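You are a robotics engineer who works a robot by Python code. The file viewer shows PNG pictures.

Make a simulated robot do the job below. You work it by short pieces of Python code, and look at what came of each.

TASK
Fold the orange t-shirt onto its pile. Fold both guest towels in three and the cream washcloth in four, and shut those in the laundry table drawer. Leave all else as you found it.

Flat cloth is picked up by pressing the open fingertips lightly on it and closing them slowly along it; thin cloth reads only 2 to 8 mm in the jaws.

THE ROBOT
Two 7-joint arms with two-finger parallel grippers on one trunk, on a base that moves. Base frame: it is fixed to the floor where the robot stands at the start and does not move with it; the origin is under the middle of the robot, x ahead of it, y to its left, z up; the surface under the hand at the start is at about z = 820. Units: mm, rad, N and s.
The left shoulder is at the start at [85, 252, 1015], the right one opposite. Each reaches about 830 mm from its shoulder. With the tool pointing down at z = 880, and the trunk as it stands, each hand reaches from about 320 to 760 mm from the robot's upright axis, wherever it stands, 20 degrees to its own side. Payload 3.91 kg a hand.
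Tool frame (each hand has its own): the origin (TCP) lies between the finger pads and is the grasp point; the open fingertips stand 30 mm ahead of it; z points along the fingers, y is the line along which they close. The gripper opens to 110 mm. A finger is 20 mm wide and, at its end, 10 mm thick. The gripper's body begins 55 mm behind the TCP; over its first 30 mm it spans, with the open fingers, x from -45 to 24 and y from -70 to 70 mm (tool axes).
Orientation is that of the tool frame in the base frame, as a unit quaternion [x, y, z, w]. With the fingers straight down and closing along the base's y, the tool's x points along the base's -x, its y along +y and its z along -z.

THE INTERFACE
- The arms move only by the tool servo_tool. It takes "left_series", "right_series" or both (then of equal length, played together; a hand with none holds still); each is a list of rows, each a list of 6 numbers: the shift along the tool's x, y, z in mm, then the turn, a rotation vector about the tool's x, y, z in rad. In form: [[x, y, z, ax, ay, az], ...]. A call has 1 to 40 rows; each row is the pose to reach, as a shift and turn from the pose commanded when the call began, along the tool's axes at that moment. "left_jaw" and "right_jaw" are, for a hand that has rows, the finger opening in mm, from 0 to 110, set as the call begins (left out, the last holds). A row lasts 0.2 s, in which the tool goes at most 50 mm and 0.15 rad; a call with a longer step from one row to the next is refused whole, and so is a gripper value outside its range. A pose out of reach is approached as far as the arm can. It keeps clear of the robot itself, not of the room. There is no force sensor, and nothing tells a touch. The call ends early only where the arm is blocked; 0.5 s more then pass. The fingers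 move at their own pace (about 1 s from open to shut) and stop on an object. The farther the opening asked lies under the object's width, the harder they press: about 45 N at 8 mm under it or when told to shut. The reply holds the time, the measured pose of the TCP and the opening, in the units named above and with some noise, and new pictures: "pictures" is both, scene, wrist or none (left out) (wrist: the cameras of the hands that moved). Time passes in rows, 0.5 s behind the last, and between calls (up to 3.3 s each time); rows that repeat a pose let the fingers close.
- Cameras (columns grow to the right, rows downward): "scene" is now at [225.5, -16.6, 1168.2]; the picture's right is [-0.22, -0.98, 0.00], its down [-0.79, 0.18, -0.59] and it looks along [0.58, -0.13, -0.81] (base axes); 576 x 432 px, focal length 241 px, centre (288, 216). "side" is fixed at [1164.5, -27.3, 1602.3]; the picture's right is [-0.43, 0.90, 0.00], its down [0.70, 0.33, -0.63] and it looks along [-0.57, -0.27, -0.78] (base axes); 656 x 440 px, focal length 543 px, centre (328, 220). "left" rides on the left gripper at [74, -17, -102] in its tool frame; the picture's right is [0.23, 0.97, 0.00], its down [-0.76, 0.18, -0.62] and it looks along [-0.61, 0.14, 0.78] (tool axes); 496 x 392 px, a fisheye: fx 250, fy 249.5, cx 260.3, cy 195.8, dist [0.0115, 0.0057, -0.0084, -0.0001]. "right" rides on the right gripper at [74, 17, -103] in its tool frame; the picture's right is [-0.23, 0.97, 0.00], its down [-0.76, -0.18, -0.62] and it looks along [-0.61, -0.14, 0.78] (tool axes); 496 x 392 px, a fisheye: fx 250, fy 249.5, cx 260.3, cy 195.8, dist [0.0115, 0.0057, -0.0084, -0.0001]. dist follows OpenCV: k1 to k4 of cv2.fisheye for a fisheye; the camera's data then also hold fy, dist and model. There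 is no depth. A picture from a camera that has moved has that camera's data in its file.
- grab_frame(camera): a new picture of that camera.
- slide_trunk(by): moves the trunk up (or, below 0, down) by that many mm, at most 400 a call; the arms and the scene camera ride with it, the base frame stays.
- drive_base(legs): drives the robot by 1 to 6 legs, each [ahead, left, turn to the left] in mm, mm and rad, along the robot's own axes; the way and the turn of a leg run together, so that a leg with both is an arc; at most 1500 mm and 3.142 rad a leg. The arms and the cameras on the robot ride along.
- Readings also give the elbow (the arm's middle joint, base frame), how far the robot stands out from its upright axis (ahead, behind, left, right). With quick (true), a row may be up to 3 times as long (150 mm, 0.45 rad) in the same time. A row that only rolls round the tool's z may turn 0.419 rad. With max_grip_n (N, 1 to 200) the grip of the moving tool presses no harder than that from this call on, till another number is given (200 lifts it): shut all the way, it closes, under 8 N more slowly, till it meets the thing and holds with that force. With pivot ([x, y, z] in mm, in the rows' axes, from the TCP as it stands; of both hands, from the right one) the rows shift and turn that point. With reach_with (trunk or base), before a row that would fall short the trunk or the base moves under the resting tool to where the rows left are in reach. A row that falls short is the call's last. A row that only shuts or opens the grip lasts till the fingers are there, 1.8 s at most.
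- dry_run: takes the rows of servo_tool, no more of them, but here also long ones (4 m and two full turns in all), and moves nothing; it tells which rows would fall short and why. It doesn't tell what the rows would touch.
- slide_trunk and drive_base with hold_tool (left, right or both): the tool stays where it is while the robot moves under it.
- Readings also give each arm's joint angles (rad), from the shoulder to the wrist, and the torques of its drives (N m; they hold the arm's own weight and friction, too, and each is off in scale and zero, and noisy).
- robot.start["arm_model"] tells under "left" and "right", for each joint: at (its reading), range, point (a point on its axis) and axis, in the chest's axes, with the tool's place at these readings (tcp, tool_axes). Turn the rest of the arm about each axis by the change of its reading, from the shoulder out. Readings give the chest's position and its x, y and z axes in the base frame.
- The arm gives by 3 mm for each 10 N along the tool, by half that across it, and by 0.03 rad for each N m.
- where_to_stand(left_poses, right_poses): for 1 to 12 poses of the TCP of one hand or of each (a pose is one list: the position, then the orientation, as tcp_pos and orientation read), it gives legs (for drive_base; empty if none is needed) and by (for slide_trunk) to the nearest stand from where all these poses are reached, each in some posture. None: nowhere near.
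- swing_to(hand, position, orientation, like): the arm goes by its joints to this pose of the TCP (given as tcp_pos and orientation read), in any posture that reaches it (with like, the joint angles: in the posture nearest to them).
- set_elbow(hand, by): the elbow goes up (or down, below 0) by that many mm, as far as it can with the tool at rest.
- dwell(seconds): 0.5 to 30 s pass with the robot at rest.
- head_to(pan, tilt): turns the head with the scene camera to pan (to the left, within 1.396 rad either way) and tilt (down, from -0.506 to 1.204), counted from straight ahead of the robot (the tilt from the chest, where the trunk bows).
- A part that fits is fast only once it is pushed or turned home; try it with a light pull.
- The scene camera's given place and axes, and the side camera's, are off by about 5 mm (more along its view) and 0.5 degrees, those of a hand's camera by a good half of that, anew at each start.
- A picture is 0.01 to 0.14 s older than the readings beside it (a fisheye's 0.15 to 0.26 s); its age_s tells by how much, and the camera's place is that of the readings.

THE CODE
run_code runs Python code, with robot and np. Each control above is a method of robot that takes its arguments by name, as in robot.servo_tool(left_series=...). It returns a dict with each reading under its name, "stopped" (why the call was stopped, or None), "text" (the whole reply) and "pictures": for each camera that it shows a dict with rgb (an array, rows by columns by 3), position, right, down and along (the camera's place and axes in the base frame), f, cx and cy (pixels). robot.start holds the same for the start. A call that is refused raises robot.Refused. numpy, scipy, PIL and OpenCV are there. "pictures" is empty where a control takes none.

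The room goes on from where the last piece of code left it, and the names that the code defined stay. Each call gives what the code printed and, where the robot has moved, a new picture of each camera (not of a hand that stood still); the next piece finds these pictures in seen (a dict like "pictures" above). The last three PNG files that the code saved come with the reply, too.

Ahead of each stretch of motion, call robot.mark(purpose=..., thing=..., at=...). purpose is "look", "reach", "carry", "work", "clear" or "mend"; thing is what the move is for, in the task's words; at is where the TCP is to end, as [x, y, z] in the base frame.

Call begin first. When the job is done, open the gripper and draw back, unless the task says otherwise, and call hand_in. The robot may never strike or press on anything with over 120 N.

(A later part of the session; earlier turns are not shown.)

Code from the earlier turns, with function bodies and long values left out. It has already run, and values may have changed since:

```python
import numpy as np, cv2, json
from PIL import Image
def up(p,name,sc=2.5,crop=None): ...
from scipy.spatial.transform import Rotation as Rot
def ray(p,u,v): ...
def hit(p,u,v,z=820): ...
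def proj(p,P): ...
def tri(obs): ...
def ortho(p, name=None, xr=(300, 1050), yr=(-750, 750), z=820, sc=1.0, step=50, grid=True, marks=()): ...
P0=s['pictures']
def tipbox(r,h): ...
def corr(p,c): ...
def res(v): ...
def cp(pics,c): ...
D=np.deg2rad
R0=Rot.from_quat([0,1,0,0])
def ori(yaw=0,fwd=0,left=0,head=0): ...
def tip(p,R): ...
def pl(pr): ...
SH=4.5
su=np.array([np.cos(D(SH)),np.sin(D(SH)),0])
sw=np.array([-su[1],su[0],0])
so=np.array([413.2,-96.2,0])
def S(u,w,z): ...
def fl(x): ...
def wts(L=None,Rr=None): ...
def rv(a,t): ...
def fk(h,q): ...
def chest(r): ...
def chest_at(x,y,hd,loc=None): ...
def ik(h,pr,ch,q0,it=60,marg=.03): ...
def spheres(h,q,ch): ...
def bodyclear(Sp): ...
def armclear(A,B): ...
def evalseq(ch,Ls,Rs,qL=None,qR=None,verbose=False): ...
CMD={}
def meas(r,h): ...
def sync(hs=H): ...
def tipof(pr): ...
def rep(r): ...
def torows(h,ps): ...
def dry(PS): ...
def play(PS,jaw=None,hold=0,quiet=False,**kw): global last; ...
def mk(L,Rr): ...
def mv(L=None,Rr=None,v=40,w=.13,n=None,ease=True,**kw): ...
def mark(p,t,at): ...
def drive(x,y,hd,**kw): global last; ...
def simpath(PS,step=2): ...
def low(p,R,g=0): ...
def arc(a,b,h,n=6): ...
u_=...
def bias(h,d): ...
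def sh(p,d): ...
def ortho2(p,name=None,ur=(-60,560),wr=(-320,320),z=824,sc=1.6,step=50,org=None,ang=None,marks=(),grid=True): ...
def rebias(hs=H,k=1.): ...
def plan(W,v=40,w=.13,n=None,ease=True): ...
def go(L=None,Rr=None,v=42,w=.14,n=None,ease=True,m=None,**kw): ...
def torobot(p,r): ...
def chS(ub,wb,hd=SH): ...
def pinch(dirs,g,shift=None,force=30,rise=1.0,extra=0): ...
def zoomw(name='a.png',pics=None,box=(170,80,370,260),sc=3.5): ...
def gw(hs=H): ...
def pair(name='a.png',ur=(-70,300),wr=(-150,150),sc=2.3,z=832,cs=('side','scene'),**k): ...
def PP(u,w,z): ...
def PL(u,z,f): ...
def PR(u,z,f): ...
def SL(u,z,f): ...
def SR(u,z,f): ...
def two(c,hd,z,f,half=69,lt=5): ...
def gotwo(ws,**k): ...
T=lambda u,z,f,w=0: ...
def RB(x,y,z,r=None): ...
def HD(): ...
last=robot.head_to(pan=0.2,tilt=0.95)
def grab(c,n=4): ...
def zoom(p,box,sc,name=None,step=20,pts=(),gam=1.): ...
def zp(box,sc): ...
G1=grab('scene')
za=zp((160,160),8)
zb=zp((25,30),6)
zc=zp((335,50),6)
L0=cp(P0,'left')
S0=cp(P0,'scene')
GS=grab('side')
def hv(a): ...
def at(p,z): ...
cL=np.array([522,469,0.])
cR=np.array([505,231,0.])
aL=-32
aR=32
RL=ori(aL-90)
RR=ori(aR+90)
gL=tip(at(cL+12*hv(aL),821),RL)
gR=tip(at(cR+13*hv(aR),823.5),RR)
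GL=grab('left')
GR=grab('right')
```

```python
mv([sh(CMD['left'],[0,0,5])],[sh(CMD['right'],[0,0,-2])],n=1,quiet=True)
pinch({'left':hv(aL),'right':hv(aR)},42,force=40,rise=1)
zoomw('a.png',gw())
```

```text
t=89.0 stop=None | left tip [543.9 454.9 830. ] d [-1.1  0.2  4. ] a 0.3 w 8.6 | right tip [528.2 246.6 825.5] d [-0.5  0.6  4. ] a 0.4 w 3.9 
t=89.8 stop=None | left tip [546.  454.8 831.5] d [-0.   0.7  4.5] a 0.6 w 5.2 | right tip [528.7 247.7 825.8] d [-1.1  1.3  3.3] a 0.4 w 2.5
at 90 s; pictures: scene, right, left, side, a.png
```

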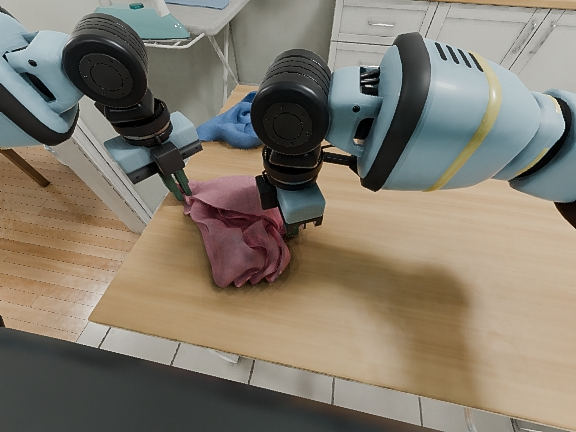

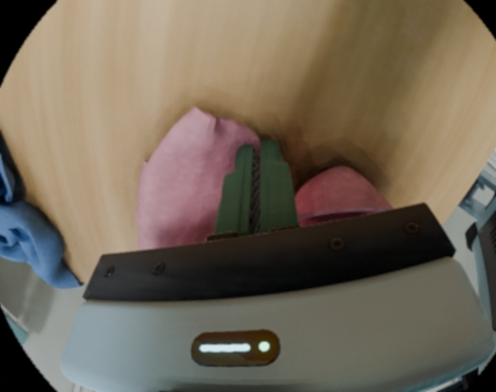

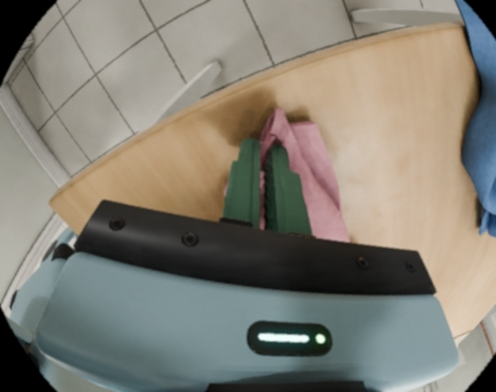

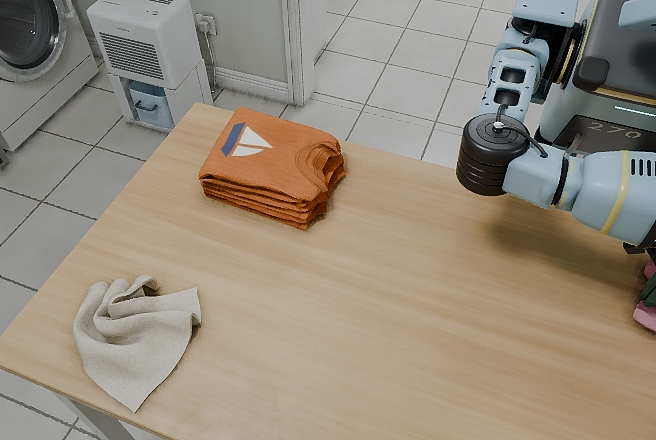

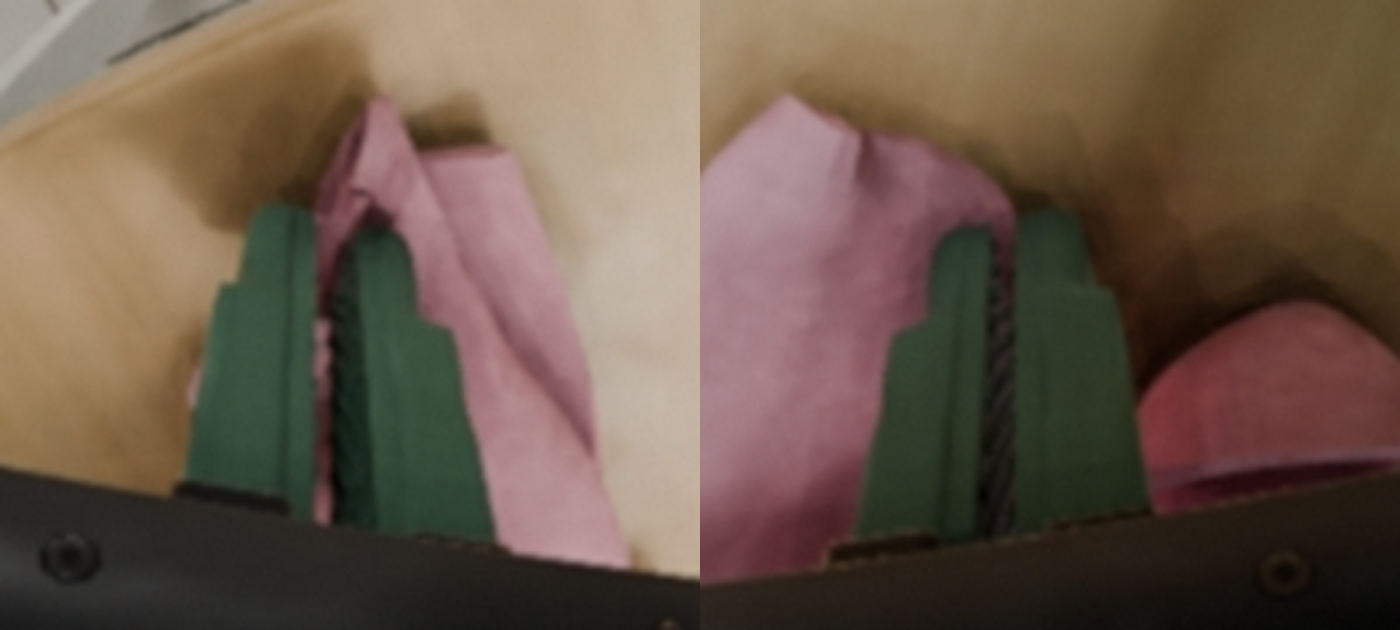

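```python
def ori2(yaw=0,fwd=0,left=0,head=0):
    return Rot.from_euler('z',D(head))*Rot.from_euler('y',-D(fwd))*Rot.from_euler('x',D(left))*Rot.from_euler('z',D(yaw))*R0
def two(c,hd,z,f,half=69,lt=5,dy=0):
    w_=hv(hd+90);c=at(c,z)
    return tip(c+w_*half,ori2(-90-dy,f,-lt,hd)),tip(c-w_*half,ori2(90+dy,f,lt,hd))
gotwo([two((542,348),-3,880,3,106,3,26),two((555,325),0,990,22,116,10,12)],v=32,m=('carry','pink guest towel'))
zoomw('a.png',gw(),box=(100,20,420,260),sc=2.2)
```

```text
t=91.6 stop=None | left tip [553.  443.4 989.9] d [-2.1  2.5 -0.2] a 0.4 w 4.1 | right tip [554.1 211.  989.5] d [-0.8  2.1 -0.5] a 0.3 w 2.6
at 92 s; pictures: scene, right, left, side, a.png
```

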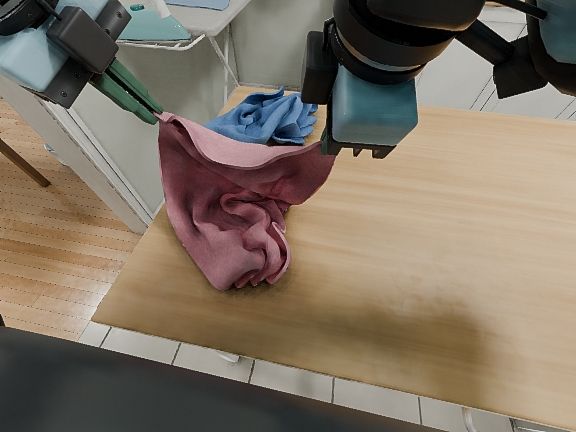

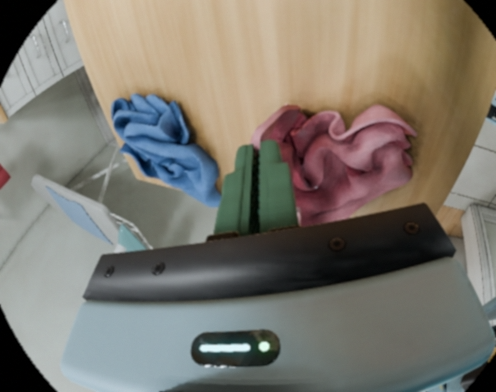

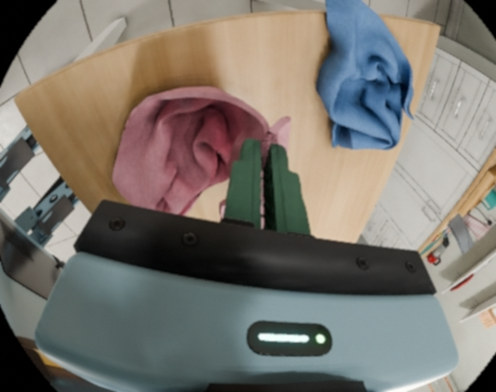

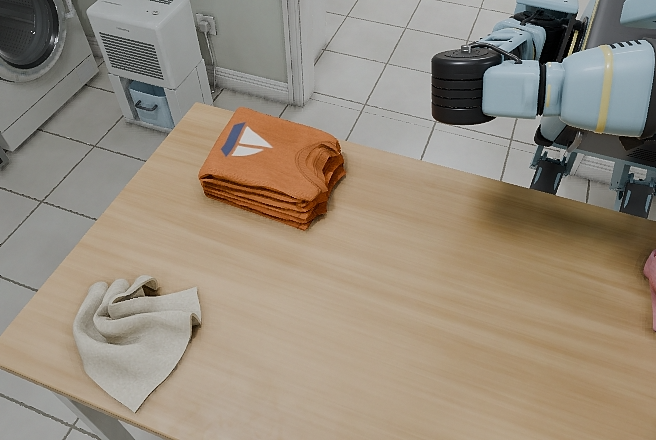

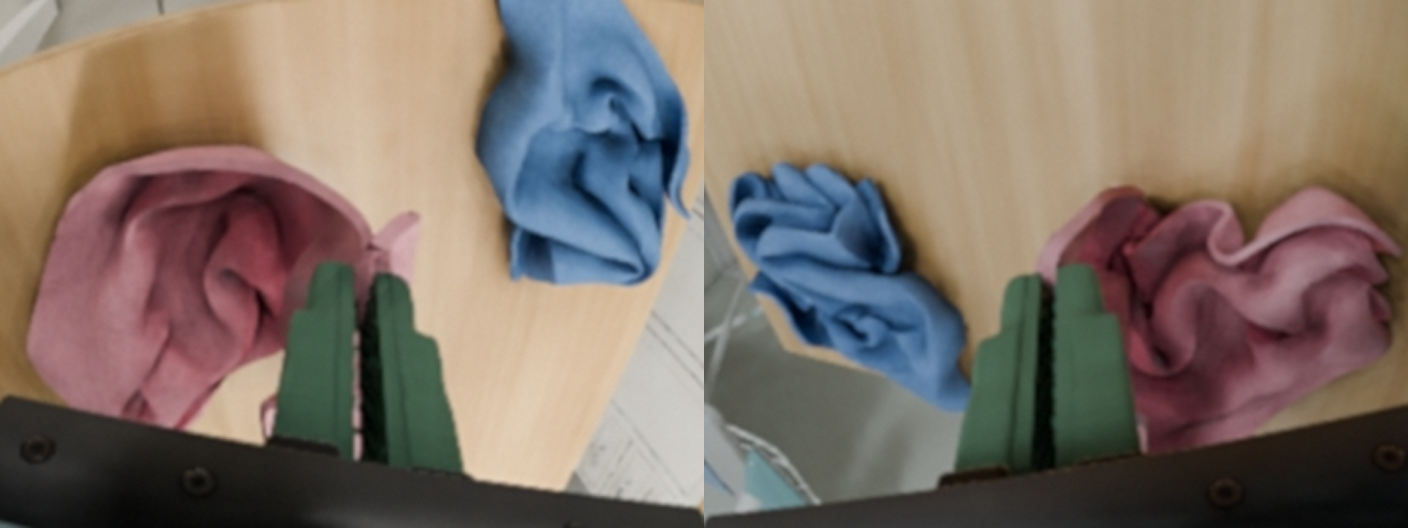

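```python
gotwo([two((560,290),2,1130,48,122,14,4),two((570,230),4,1270,66,126,15,0),two((575,200),4.5,1365,72,127,15,0)],v=42,m=('carry','pink guest towel'))
up(robot.grab_frame(camera='scene')['pictures']['scene'],'a.png',2)
```

```text
NOT MOVED 11 left hand would fall short: row 7, 8, 9, 10, 11 (row 7: the arm would meet the robot's body; short by 25.0 mm and 0.052 rad; another posture of the arm reaches the last pose; with reach_with the robot looks for a place from which the rows are in reach)
right hand would fall short: row 2, 3, 4, 5, 6, 7, 8, 9, 10, 11 (row 2: the arm would meet the robot's body; short by 21.0 mm and 0.07 rad; another posture of the arm reaches the last pose; with reach_with the robot looks for a place from which the rows are in reach) (0, 57, 118)
Traceback (most recent call last):
  File "code52", line 2, in <module>
    gotwo([two((560,290),2,1130,48,122,14,4),two((570,230),4,1270,66,126,15,0),two((575,200),4.5,1365,72,127,15,0)],v=42,m=('carry','pink guest towel'))
    ~~~~~^^^^^^^^^^^^^^^^^^^^^^^^^^^^^^^^^^^^^^^^^^^^^^^^^^^^^^^^^^^^^^^^^^^^^^^^^^^^^^^^^^^^^^^^^^^^^^^^^^^^^^^^^^^^^^^^^^^^^^^^^^^^^^^^^^^^^^^^^^^^^^^
  File "code38", line 5, in gotwo
    def gotwo(ws,**k): return go([a[0] for a in ws],[a[1] for a in ws],**k)
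                              ~~^^^^^^^^^^^^^^^^^^^^^^^^^^^^^^^^^^^^^^^^^^^
  File "code25", line 20, in go
    print('NOT MOVED',len(next(iter(PS.values()))),r['text'],simpath(PS));raise RuntimeError('reach')
                                                                          ^^^^^^^^^^^^^^^^^^^^^^^^^^^
RuntimeError: reach
at 92 s; pictures: scene, side
```

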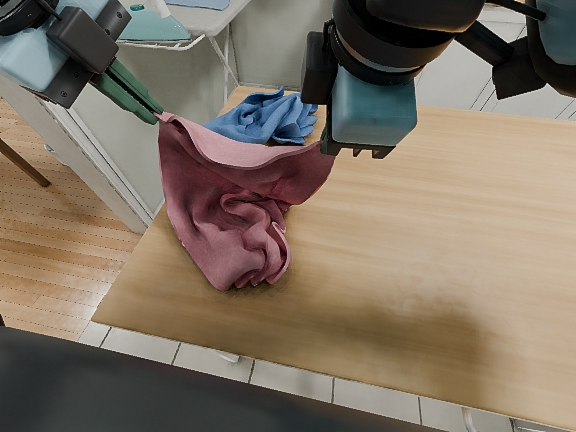

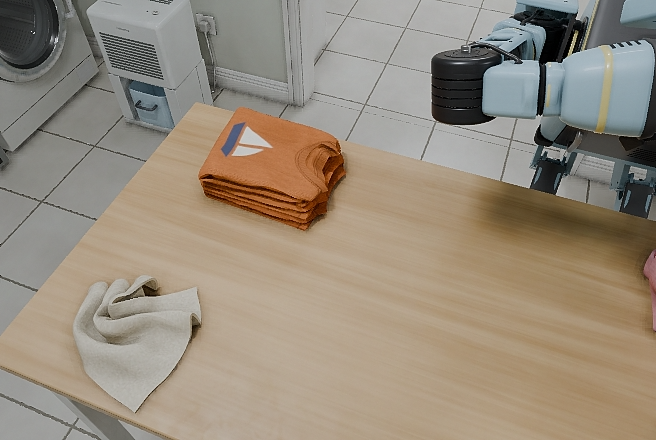

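```python
def drytwo(ws,v=42):
    PS=plan(mk([a[0] for a in ws],[a[1] for a in ws]),v,.14);print(len(PS['left']),end=' ');return dry(PS)
for X,fs,lt in((600,(35,55,70,75),15),(640,(35,55,70,75),15),(640,(35,58,78,88),20),(680,(35,55,72,80),15)):
    ws=[two((585,245),3,1050,fs[0],120,lt,6),two((X,215),4.5,1160,fs[1],124,lt,0),two((X+10,212),4.5,1280,fs[2],126,lt,0),two((X+10,212),4.5,1365,fs[3],127,lt,0)]
    print(X,fs,lt);drytwo(ws)
```

```text
600 (35, 55, 70, 75) 15
12 dry: left hand would fall short: row 5, 6, 7, 8, 9, 10, 11, 12 (row 5: the arm would meet the robot's body; short by 9.0 mm and 0.035 rad; another posture of the arm reaches the last pose; with reach_with the robot looks for a place from which the rows are in reach)
right hand would fall short: row 4, 5, 6, 7, 8, 9, 10, 11, 12 (row 4: the arm would meet the robot's body; short by 32.0 mm and 0.087 rad; another posture of the arm reaches the last pose; with reach_with the robot looks for a place from which the rows are in reach)
640 (35, 55, 70, 75) 15
12 dry: left hand would fall short: row 7, 8, 9, 10, 11, 12 (row 7: the arm would meet the robot's body; short by 32.0 mm and 0.087 rad; another posture of the arm reaches the last pose; with reach_with the robot looks for a place from which the rows are in reach)
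right hand would fall short: row 3, 4, 5, 6, 7, 8, 9, 10, 11, 12 (row 3: the arm would meet the robot's body; short by 11.0 mm and 0.017 rad; another posture of the arm reaches the last pose; with reach_with the robot looks for a place from which the rows are in reach)
640 (35, 58, 78, 88) 20
12 dry: left hand would fall short: row 8, 9, 10, 11, 12 (row 8: the arm would meet the robot's body; short by 39.0 mm and 0.122 rad; another posture of the arm reaches the last pose; with reach_with the robot looks for a place from which the rows are in reach)
680 (35, 55, 72, 80) 15
12 dry: right hand would fall short: row 3, 4, 5, 6, 7, 8, 9, 10, 11, 12 (row 3: the arm would meet the robot's body; short by 21.0 mm and 0.052 rad; another posture of the arm reaches the last pose; with reach_with the robot looks for a place from which the rows are in reach)
at 92 s; pictures: scene, side
```

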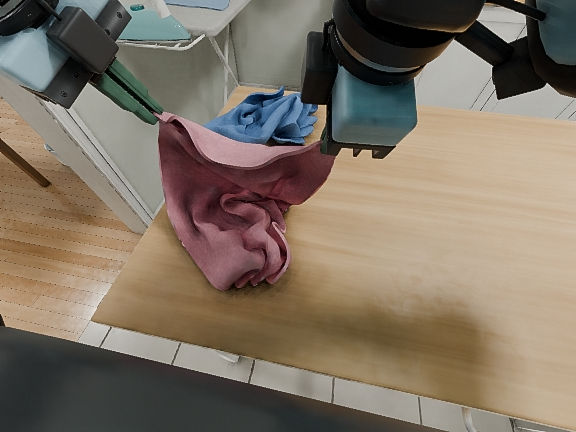

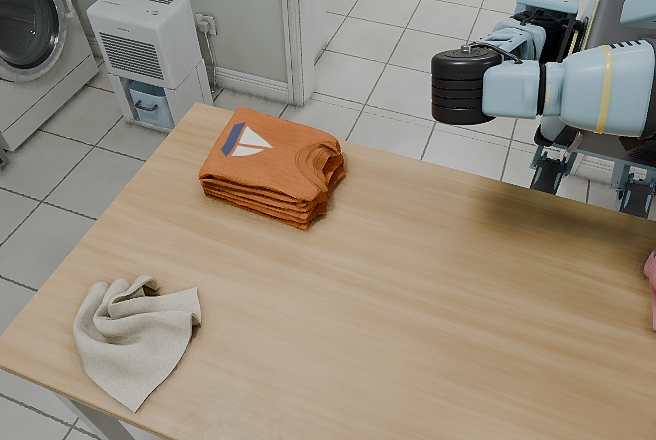

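```python
print(last['left_joint angles'],last['right_joint angles'])
for X,fs,lt,dy in((660,(42,65,80,90),25,0),(680,(42,65,80,90),22,0),(620,(42,65,80,90),25,-25),(620,(40,60,75,85),15,-30)):
    ws=[two((590,250),3,1030,fs[0],120,min(lt,20),dy/2),two((X-10,215),4.5,1150,fs[1],124,lt,dy),two((X,212),4.5,1270,fs[2],126,lt,dy),two((X,212),4.5,1365,fs[3],127,lt,dy)]
    print(X,fs,lt,dy);drytwo(ws)
evalseq(chest(last),[a[0] for a in ws],[a[1] for a in ws],last['left_joint angles'],last['right_joint angles'],True)
```

```text
[2.409, 1.058, -1.248, 2.133, 1.714, -1.595, -0.766] [2.478, 0.314, -1.325, 1.943, 1.559, -1.66, -0.094]
660 (42, 65, 80, 90) 25 0
13 dry: every row is in reach
680 (42, 65, 80, 90) 22 0
13 dry: every row is in reach
620 (42, 65, 80, 90) 25 -25
13 dry: left hand would fall short: row 9, 10, 11, 12, 13 (row 9: the arm would meet the robot's body; short by 36.0 mm and 0.087 rad; another posture of the arm reaches the last pose; with reach_with the robot looks for a place from which the rows are in reach)
620 (40, 60, 75, 85) 15 -30
13 dry: left hand would fall short: row 7, 8, 9, 10, 11, 12, 13 (row 7: the arm would meet the robot's body; short by 17.0 mm and 0.052 rad; another posture of the arm reaches the last pose; with reach_with the robot looks for a place from which the rows are in reach)
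0 0 103 145 [ 2.46  0.92 -1.25  2.23  1.45 -1.45 -0.08] [ 2.47  0.65 -1.26  2.18  1.35 -1.55  0.16] [ 351.  694. 1086.] [ 475. -229. 1104.]
0 0 127 165 [ 2.62  0.78 -1.19  2.16  1.26 -1.49  0.23] [ 2.58  0.75 -1.15  2.15  1.24 -1.52  0.22] [ 368.  661. 1134.] [ 446. -261. 1128.]
0 0 152 169 [ 2.75  0.71 -1.15  2.    1.14 -1.46  0.09] [ 2.71  0.7  -1.1   1.99  1.13 -1.48  0.06] [ 363.  643. 1171.] [ 436. -249. 1163.]
0 0 186 171 [ 2.84  0.64 -1.12  1.82  1.08 -1.41 -0.05] [ 2.81  0.63 -1.07  1.82  1.06 -1.42 -0.07] [ 358.  624. 1200.] [ 428. -231. 1193.]
at 92 s; pictures: scene, side
```

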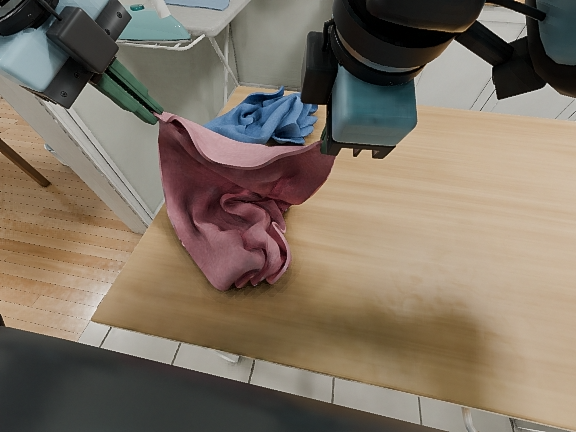

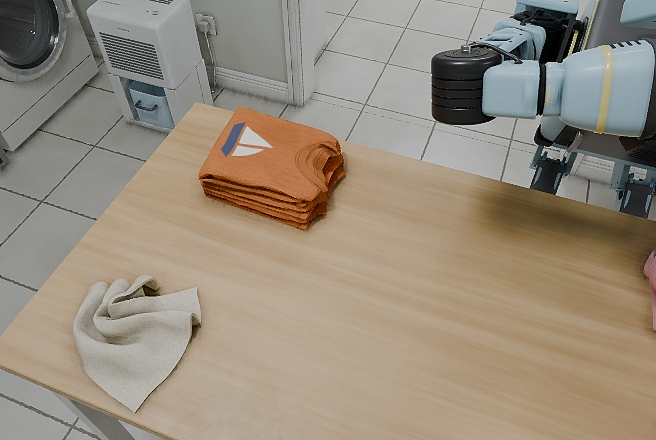

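```python
X=670;lt=24;fs=(42,65,80,90)
ws=[two((590,250),3,1030,fs[0],120,20),two((X-10,215),4.5,1150,fs[1],123,lt),two((X,212),4.5,1270,fs[2],125,lt),two((X,212),4.5,1360,fs[3],126,lt)]
gotwo(ws,m=('carry','pink guest towel'))
up(robot.grab_frame(camera='scene')['pictures']['scene'],'a.png',2)
```

```text
t=95.4 stop=None | left tip [ 660.3  340.3 1359.1] d [ 0.2  2.8 -0.8] a 0.3 w 3.9 | right tip [ 679.6   88.1 1358.7] d [-0.3  1.7 -1.3] a 0.1 w 2.2
at 96 s; pictures: scene, right, left, side, a.png
```

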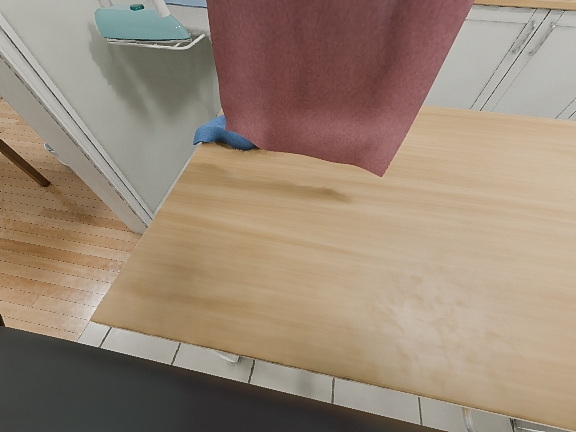

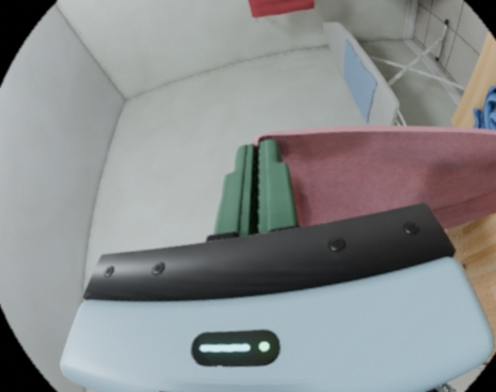

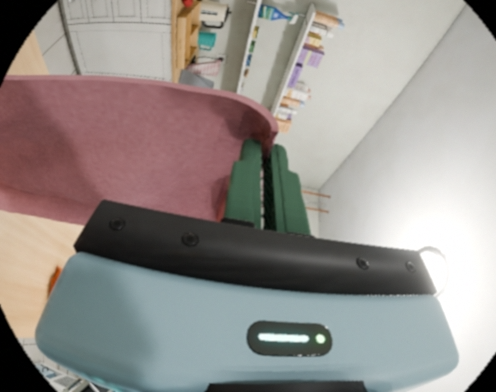

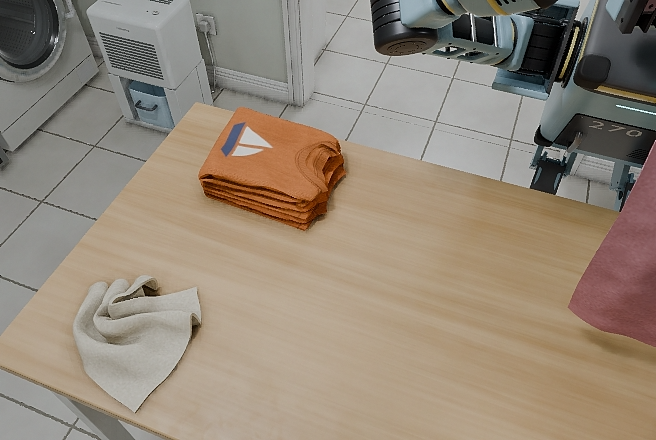

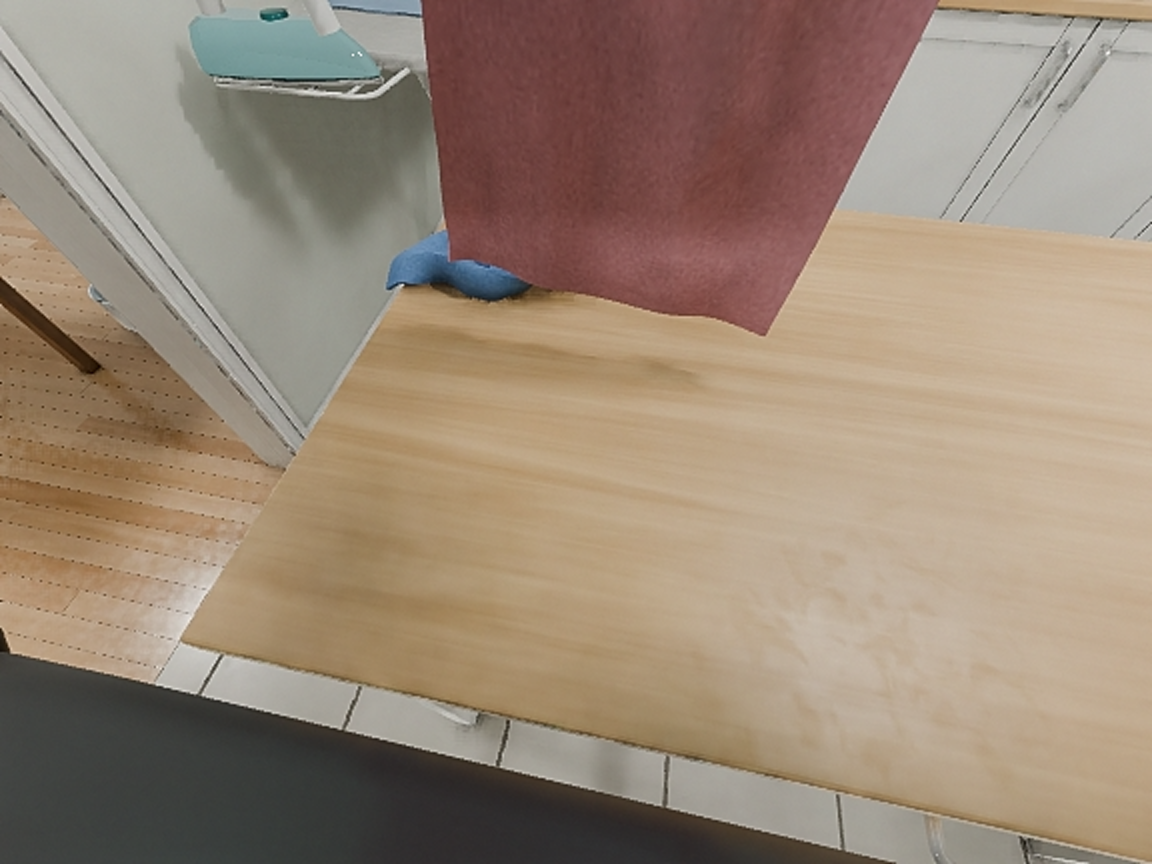

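```python
mark('carry','pink guest towel',S(240,-35,1360))
b=S(-335,-35,0);drive(b[0],b[1],SH)
last=robot.head_to(pan=0,tilt=0.8)
G1=grab('scene',1);GS=grab('side',1);GL=grab('left',2);GR=grab('right',2)
zoom(G1,(130,0,450,260),3.5,'a.png');zoom(GS,(200,0,656,400),2.6,'b.png')
Image.fromarray(np.hstack([zoom(GL,(160,70,360,230),3.6),zoom(GR,(160,70,360,230),3.6)])).save('c.png')
```

```text
None [80.0, -153.0, 0.079] [149.1, -146.5, 1026.6]
t=99.5 stop=None | left tip [ 648.7   17.8 1359.5] d [0. 0. 0.] a 0.0 w 3.9 | right tip [ 669.5 -233.9 1357.6] d [0. 0. 0.] a 0.0 w 2.2
at 101 s; pictures: scene, right, left, side, a.png, b.png, c.png
```

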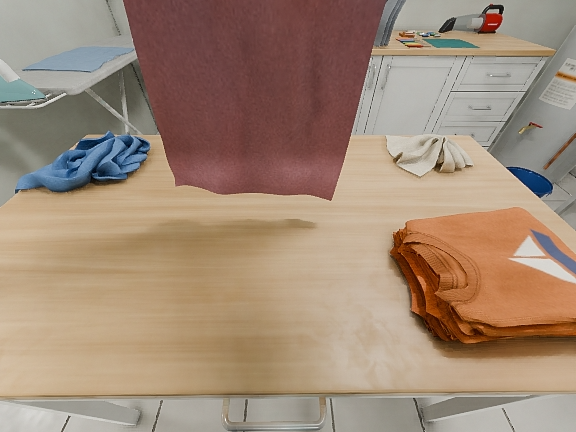

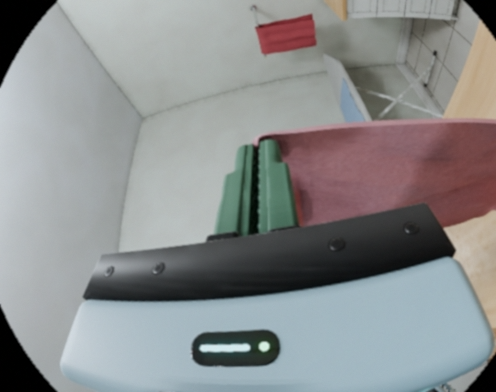

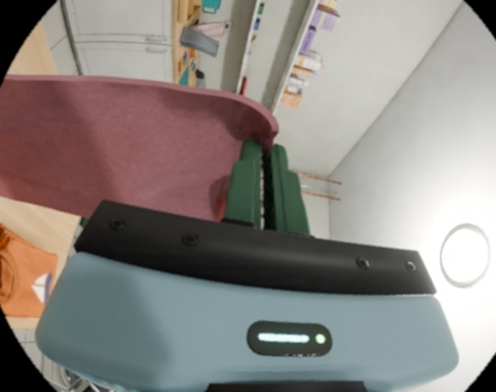

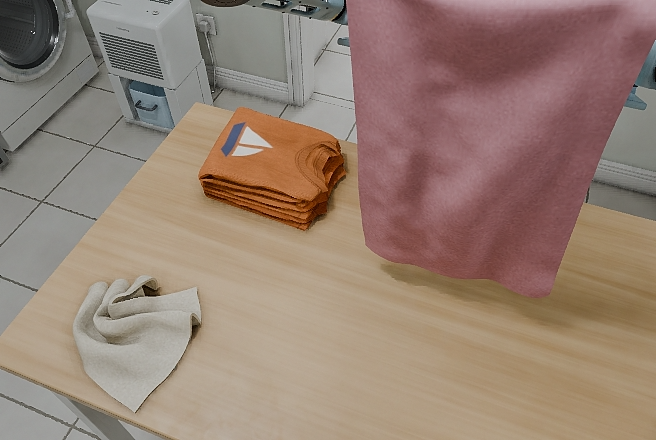

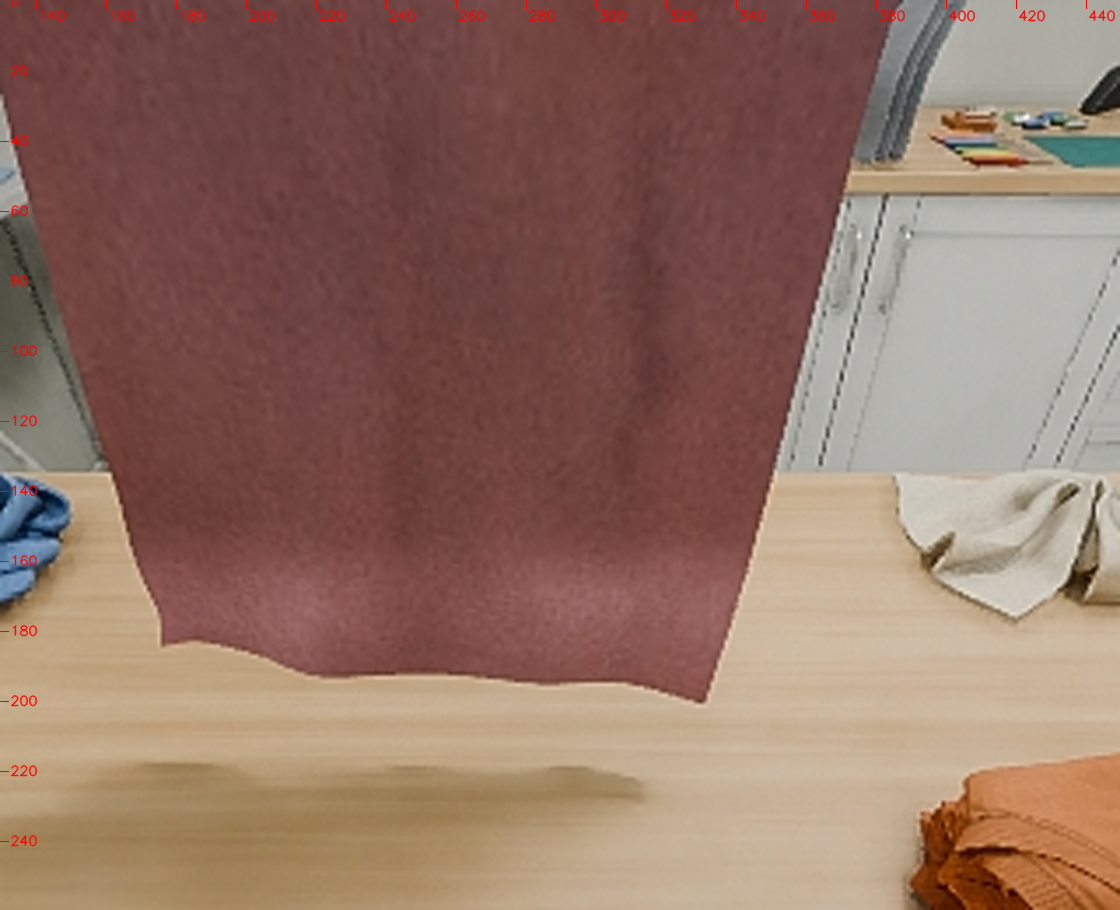

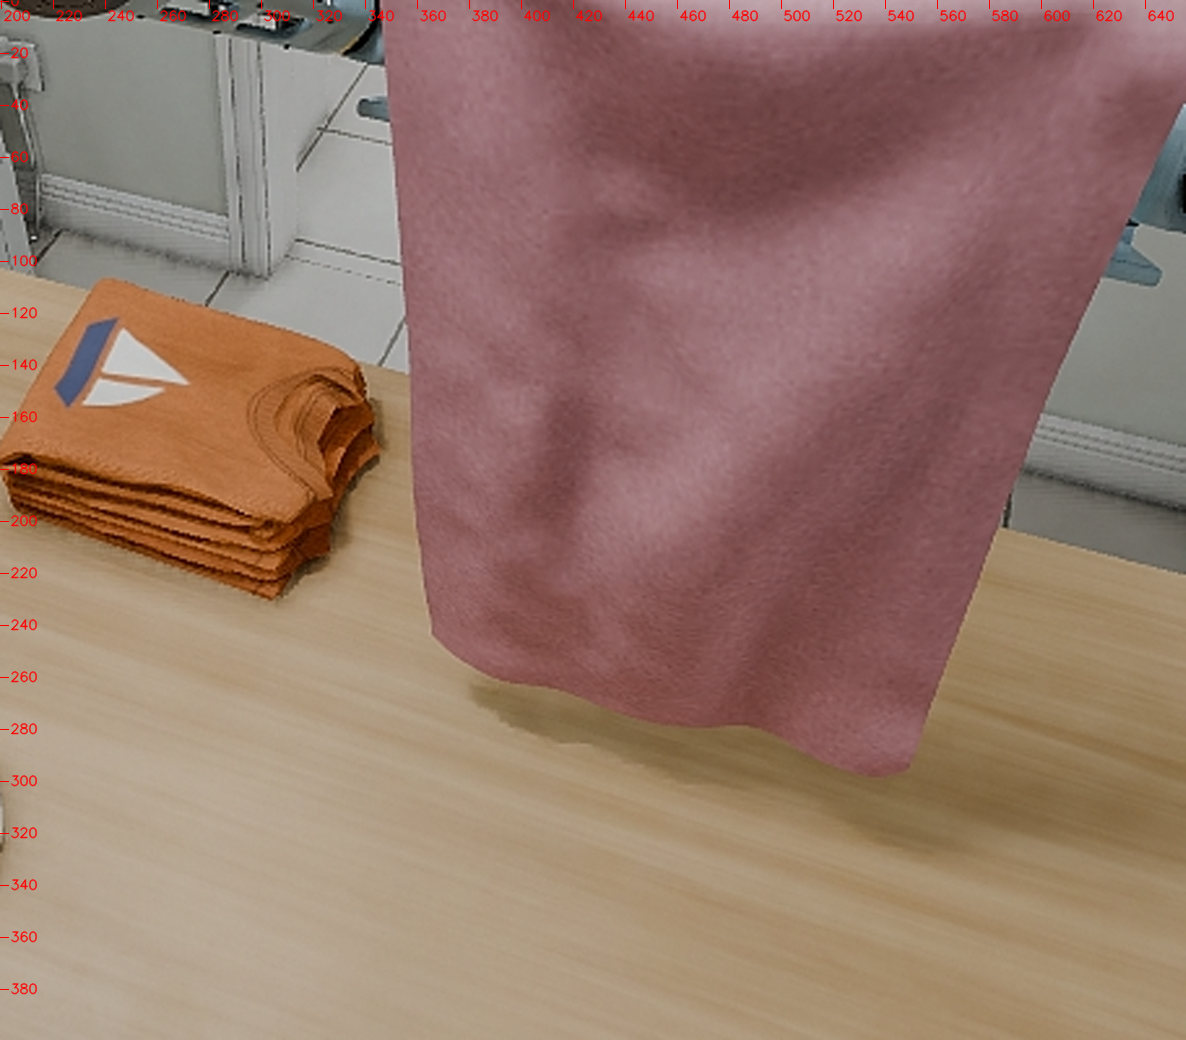

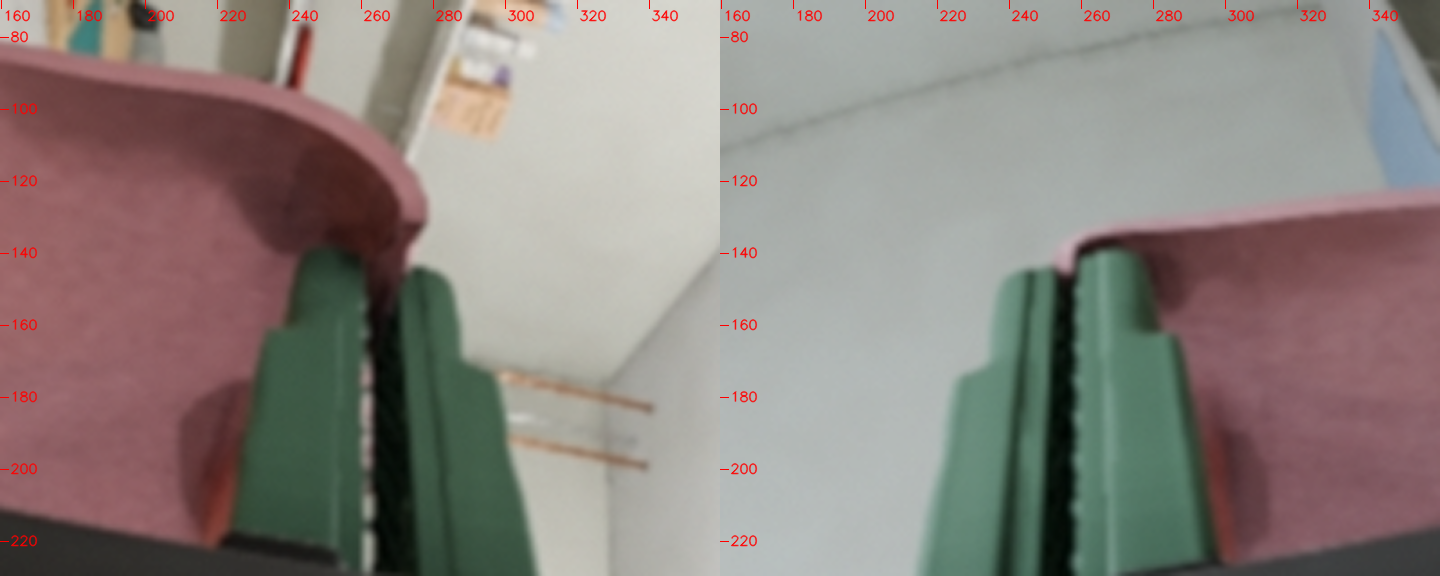

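```python
def toS(P): P=np.asarray(P,float);return np.array([(P-so)@su,(P-so)@sw,P[2]]).round(1)
a=tri([(G1,176,184),(GS,549,295)]);b=tri([(G1,331,200),(GS,366,244)])
print(a,b,toS(a[0]),toS(b[0]),np.linalg.norm(a[0]-b[0]),toS(tipof(CMD['left'])),toS(tipof(CMD['right'])))
for F in(370,):
  for fl_,ll in(((80,72,58,40,22,8,0,-12,-20),(24,24,24,24,22,18,14,10,10)),):
    us=[F-10,F-30,F-110,F-200,F-270,F-310,F-290,F-230,F-195];zs=[1345,1295,1215,1125,1050,985,930,875,838]
    ws=[two(S(u,-35,0),SH,z,f,126,l) for u,z,f,l in zip(us,zs,fl_,ll)]
    drytwo(ws)
```

```text
(array([649.5,  85.2, 906.8]), [0.7, 0.7]) (array([ 658.3, -199.9,  879.2]), [0.4, 0.4]) [249.8 162.3 906.8] [ 236.2 -122.6  879.2] 286.56798495296016 [ 243.7   95.2 1359.5] [ 244.7 -157.4 1357.6]
21 dry: every row is in reach
at 101 s; pictures: scene, side
```

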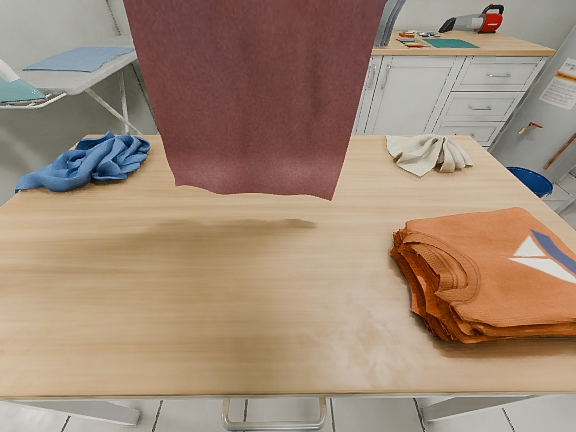

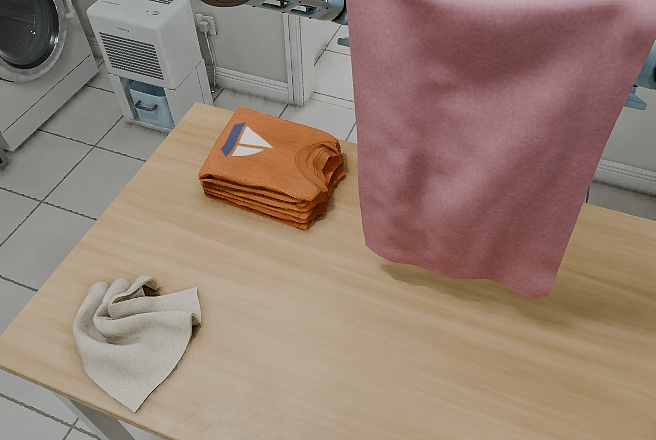

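```python
def TW(u,z,f,lt,wl,wr,du=0,dz=0,dy=0):
    return tip(S(u+du,wl,z+dz),ori2(-90-dy,f,-lt,SH)),tip(S(u,wr,z),ori2(90+dy,f,lt,SH))
wl,wr=85,-168
ws=[TW(330,1345,88,24,wl,wr,0,-22),TW(378,1322,84,24,wl,wr,0,-22)]
gotwo(ws,v=24,m=('work','pink guest towel'),hold=2)
G1=grab('scene',1);GS=grab('side',1);Image.fromarray(np.hstack([zoom(G1,(150,60,420,260),2.6),zoom(GS,(300,200,620,400),2.6)])).save('a.png')
```

```text
t=103.7 stop=None | left tip [ 784.    20.7 1299.3] d [ 0.7  2.6 -0.8] a 0.3 w 3.9 | right tip [ 803.1 -232.  1322.1] d [-0.2  2.1  0. ] a 0.3 w 2.2
at 104 s; pictures: scene, right, left, side, a.png
```

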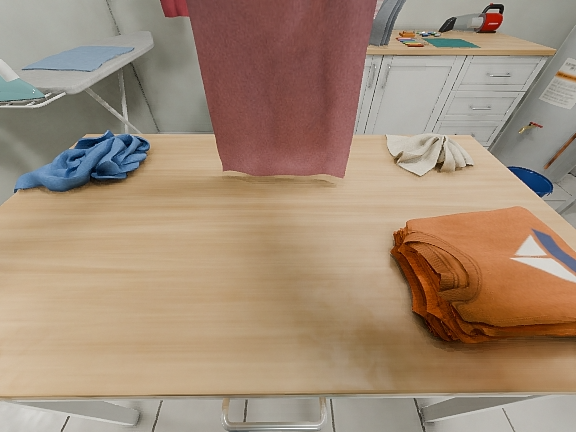

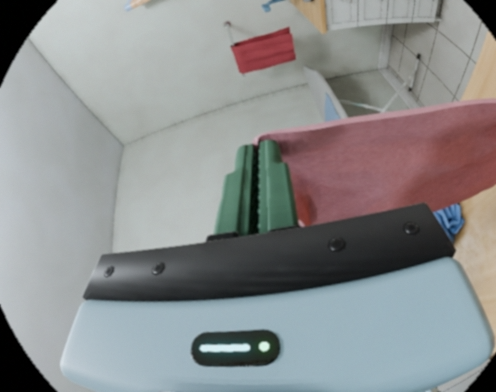

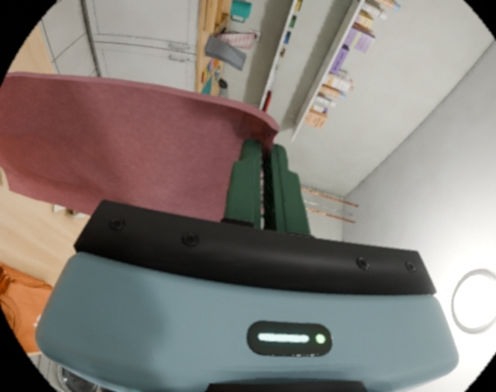

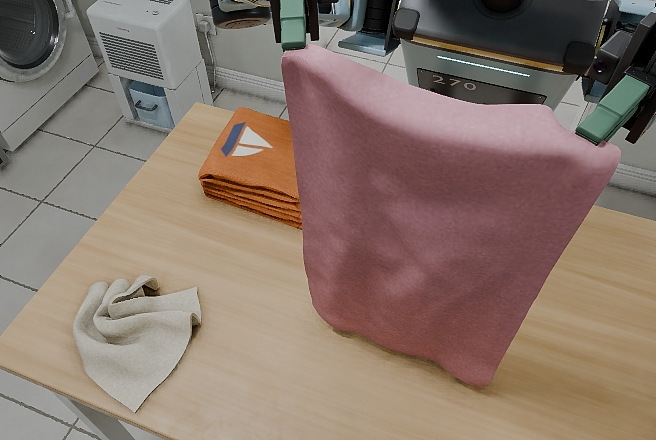

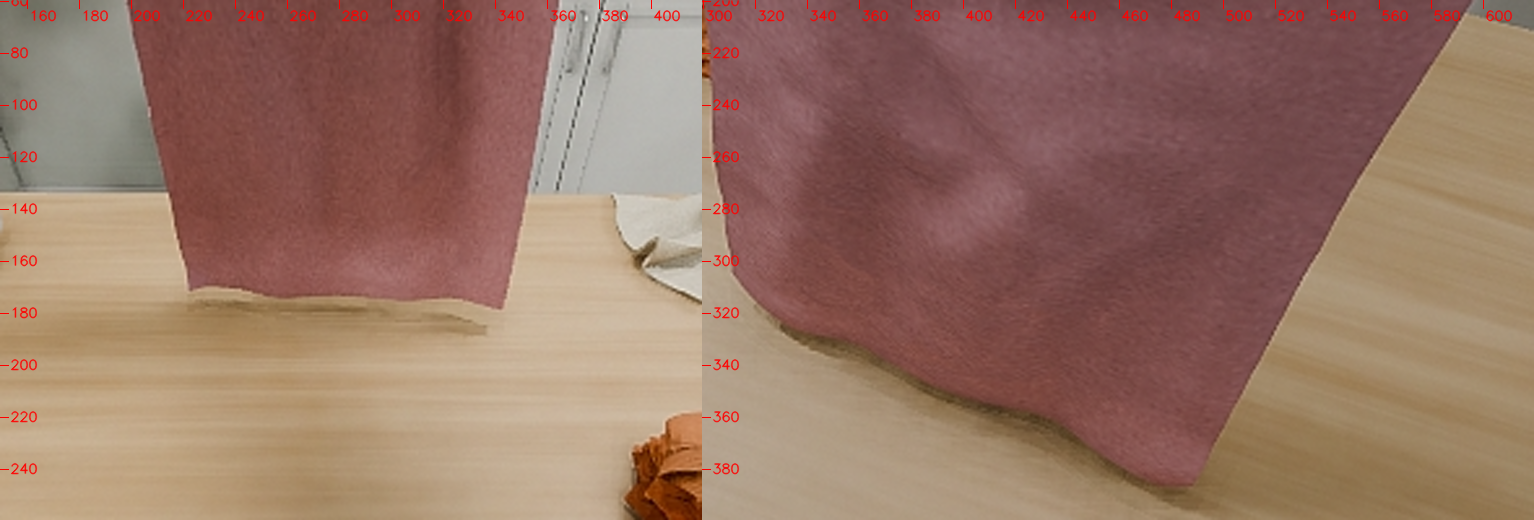

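```python
ws=[TW(366,1303,81,24,wl,wr,0,-22),TW(332,1283,77,24,wl,wr,0,-22),TW(280,1238,70,24,wl,wr,0,-22),TW(205,1160,56,24,wl,wr,2,-20),TW(125,1075,38,23,wl,wr,4,-18),TW(55,1000,20,20,wl,wr,6,-16)]
gotwo(ws,v=[16,20,28,36,36,32],m=('work','pink guest towel'))
pair(ur=(-50,450),wr=(-240,180),sc=1.7,z=823)
```

```text
t=109.8 stop=None | left tip [467.   -6.8 985.5] d [-0.2 -0.1  1.5] a 0.2 w 3.8 | right tip [ 482.2 -258.5 1002.5] d [1.  1.  2.5] a 0.3 w 2.2
at 110 s; pictures: scene, right, left, side, a.png
```

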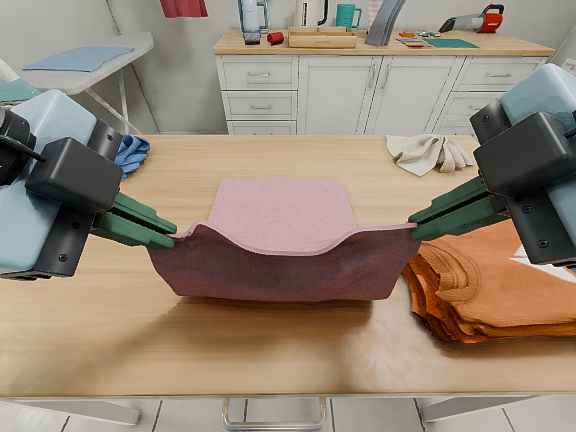

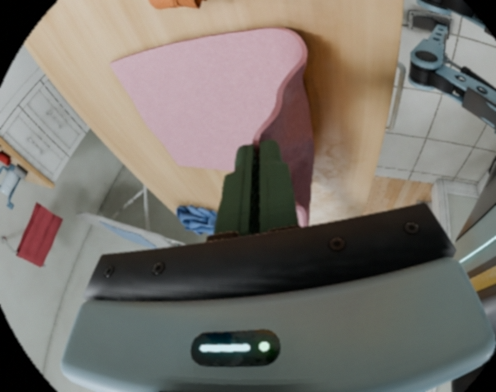

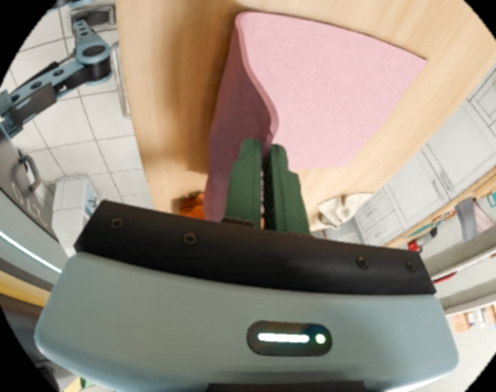

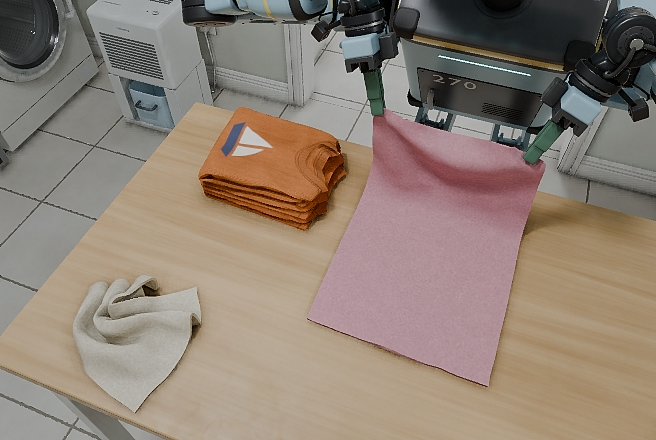

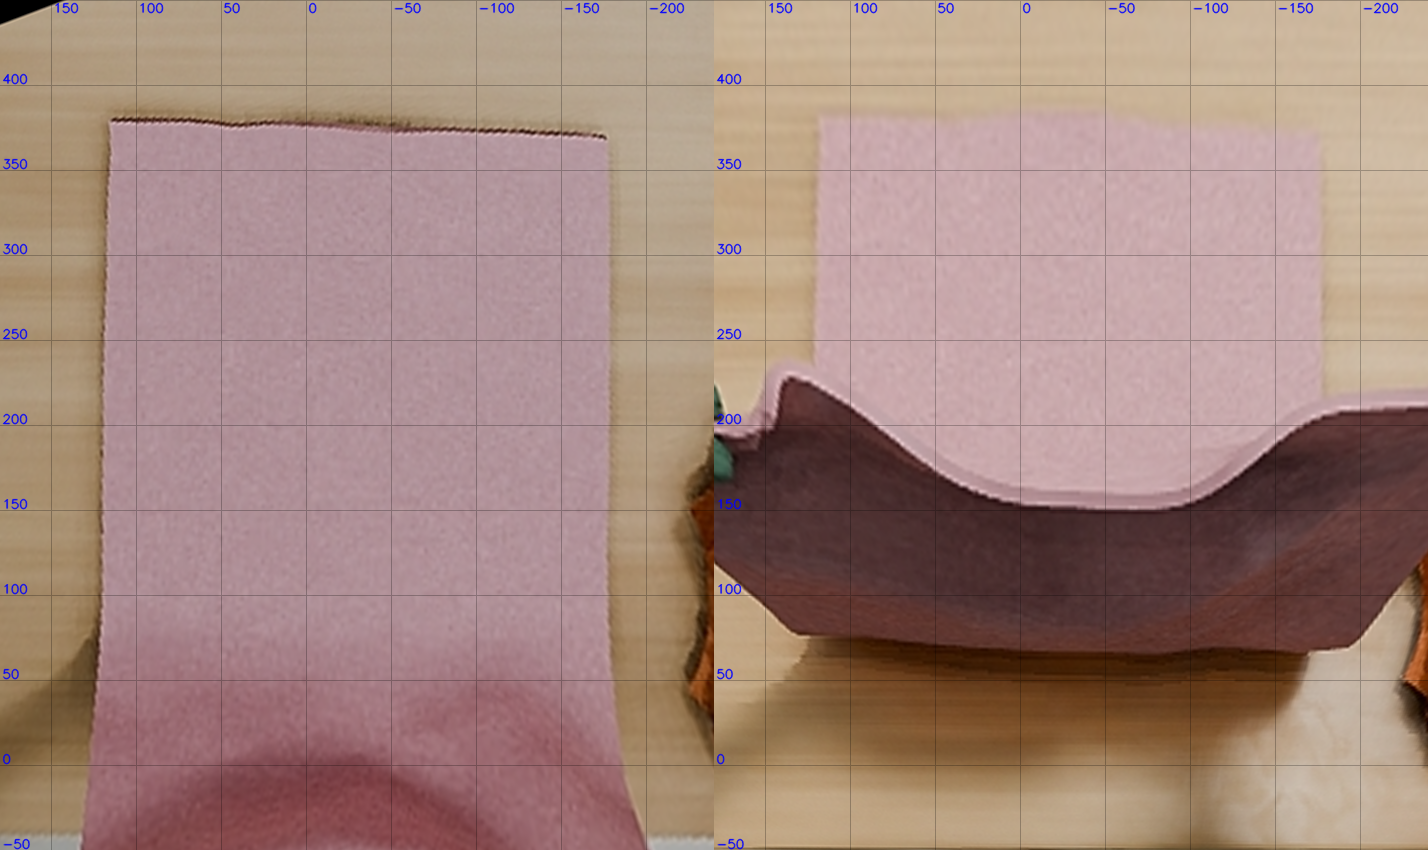

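```python
wl=96;wr=-167
ws=[TW(36,972,12,17,wl-4,wr,8,-18),TW(62,945,0,15,wl,wr,4,-16),TW(118,896,-16,13,wl,wr,-6,-10),TW(154,856,-28,12,wl,wr,-11,-3),TW(165,838,-32,12,wl,wr,-12,0)]
gotwo(ws,v=[26,26,28,24,16],m=('work','pink guest towel'))
pair(ur=(-20,420),wr=(-240,180),sc=1.7,z=828);zoomw('b.png',gw(),box=(100,20,420,260),sc=2.2)
```

```text
t=112.5 stop=None | left tip [555.5  11.3 837.5] d [-2.7 -0.  -0.5] a 0.2 w 3.9 | right tip [ 591.  -249.   838.1] d [0.1 0.7 0.1] a 0.2 w 2.2
at 113 s; pictures: scene, right, left, side, a.png, b.png
```

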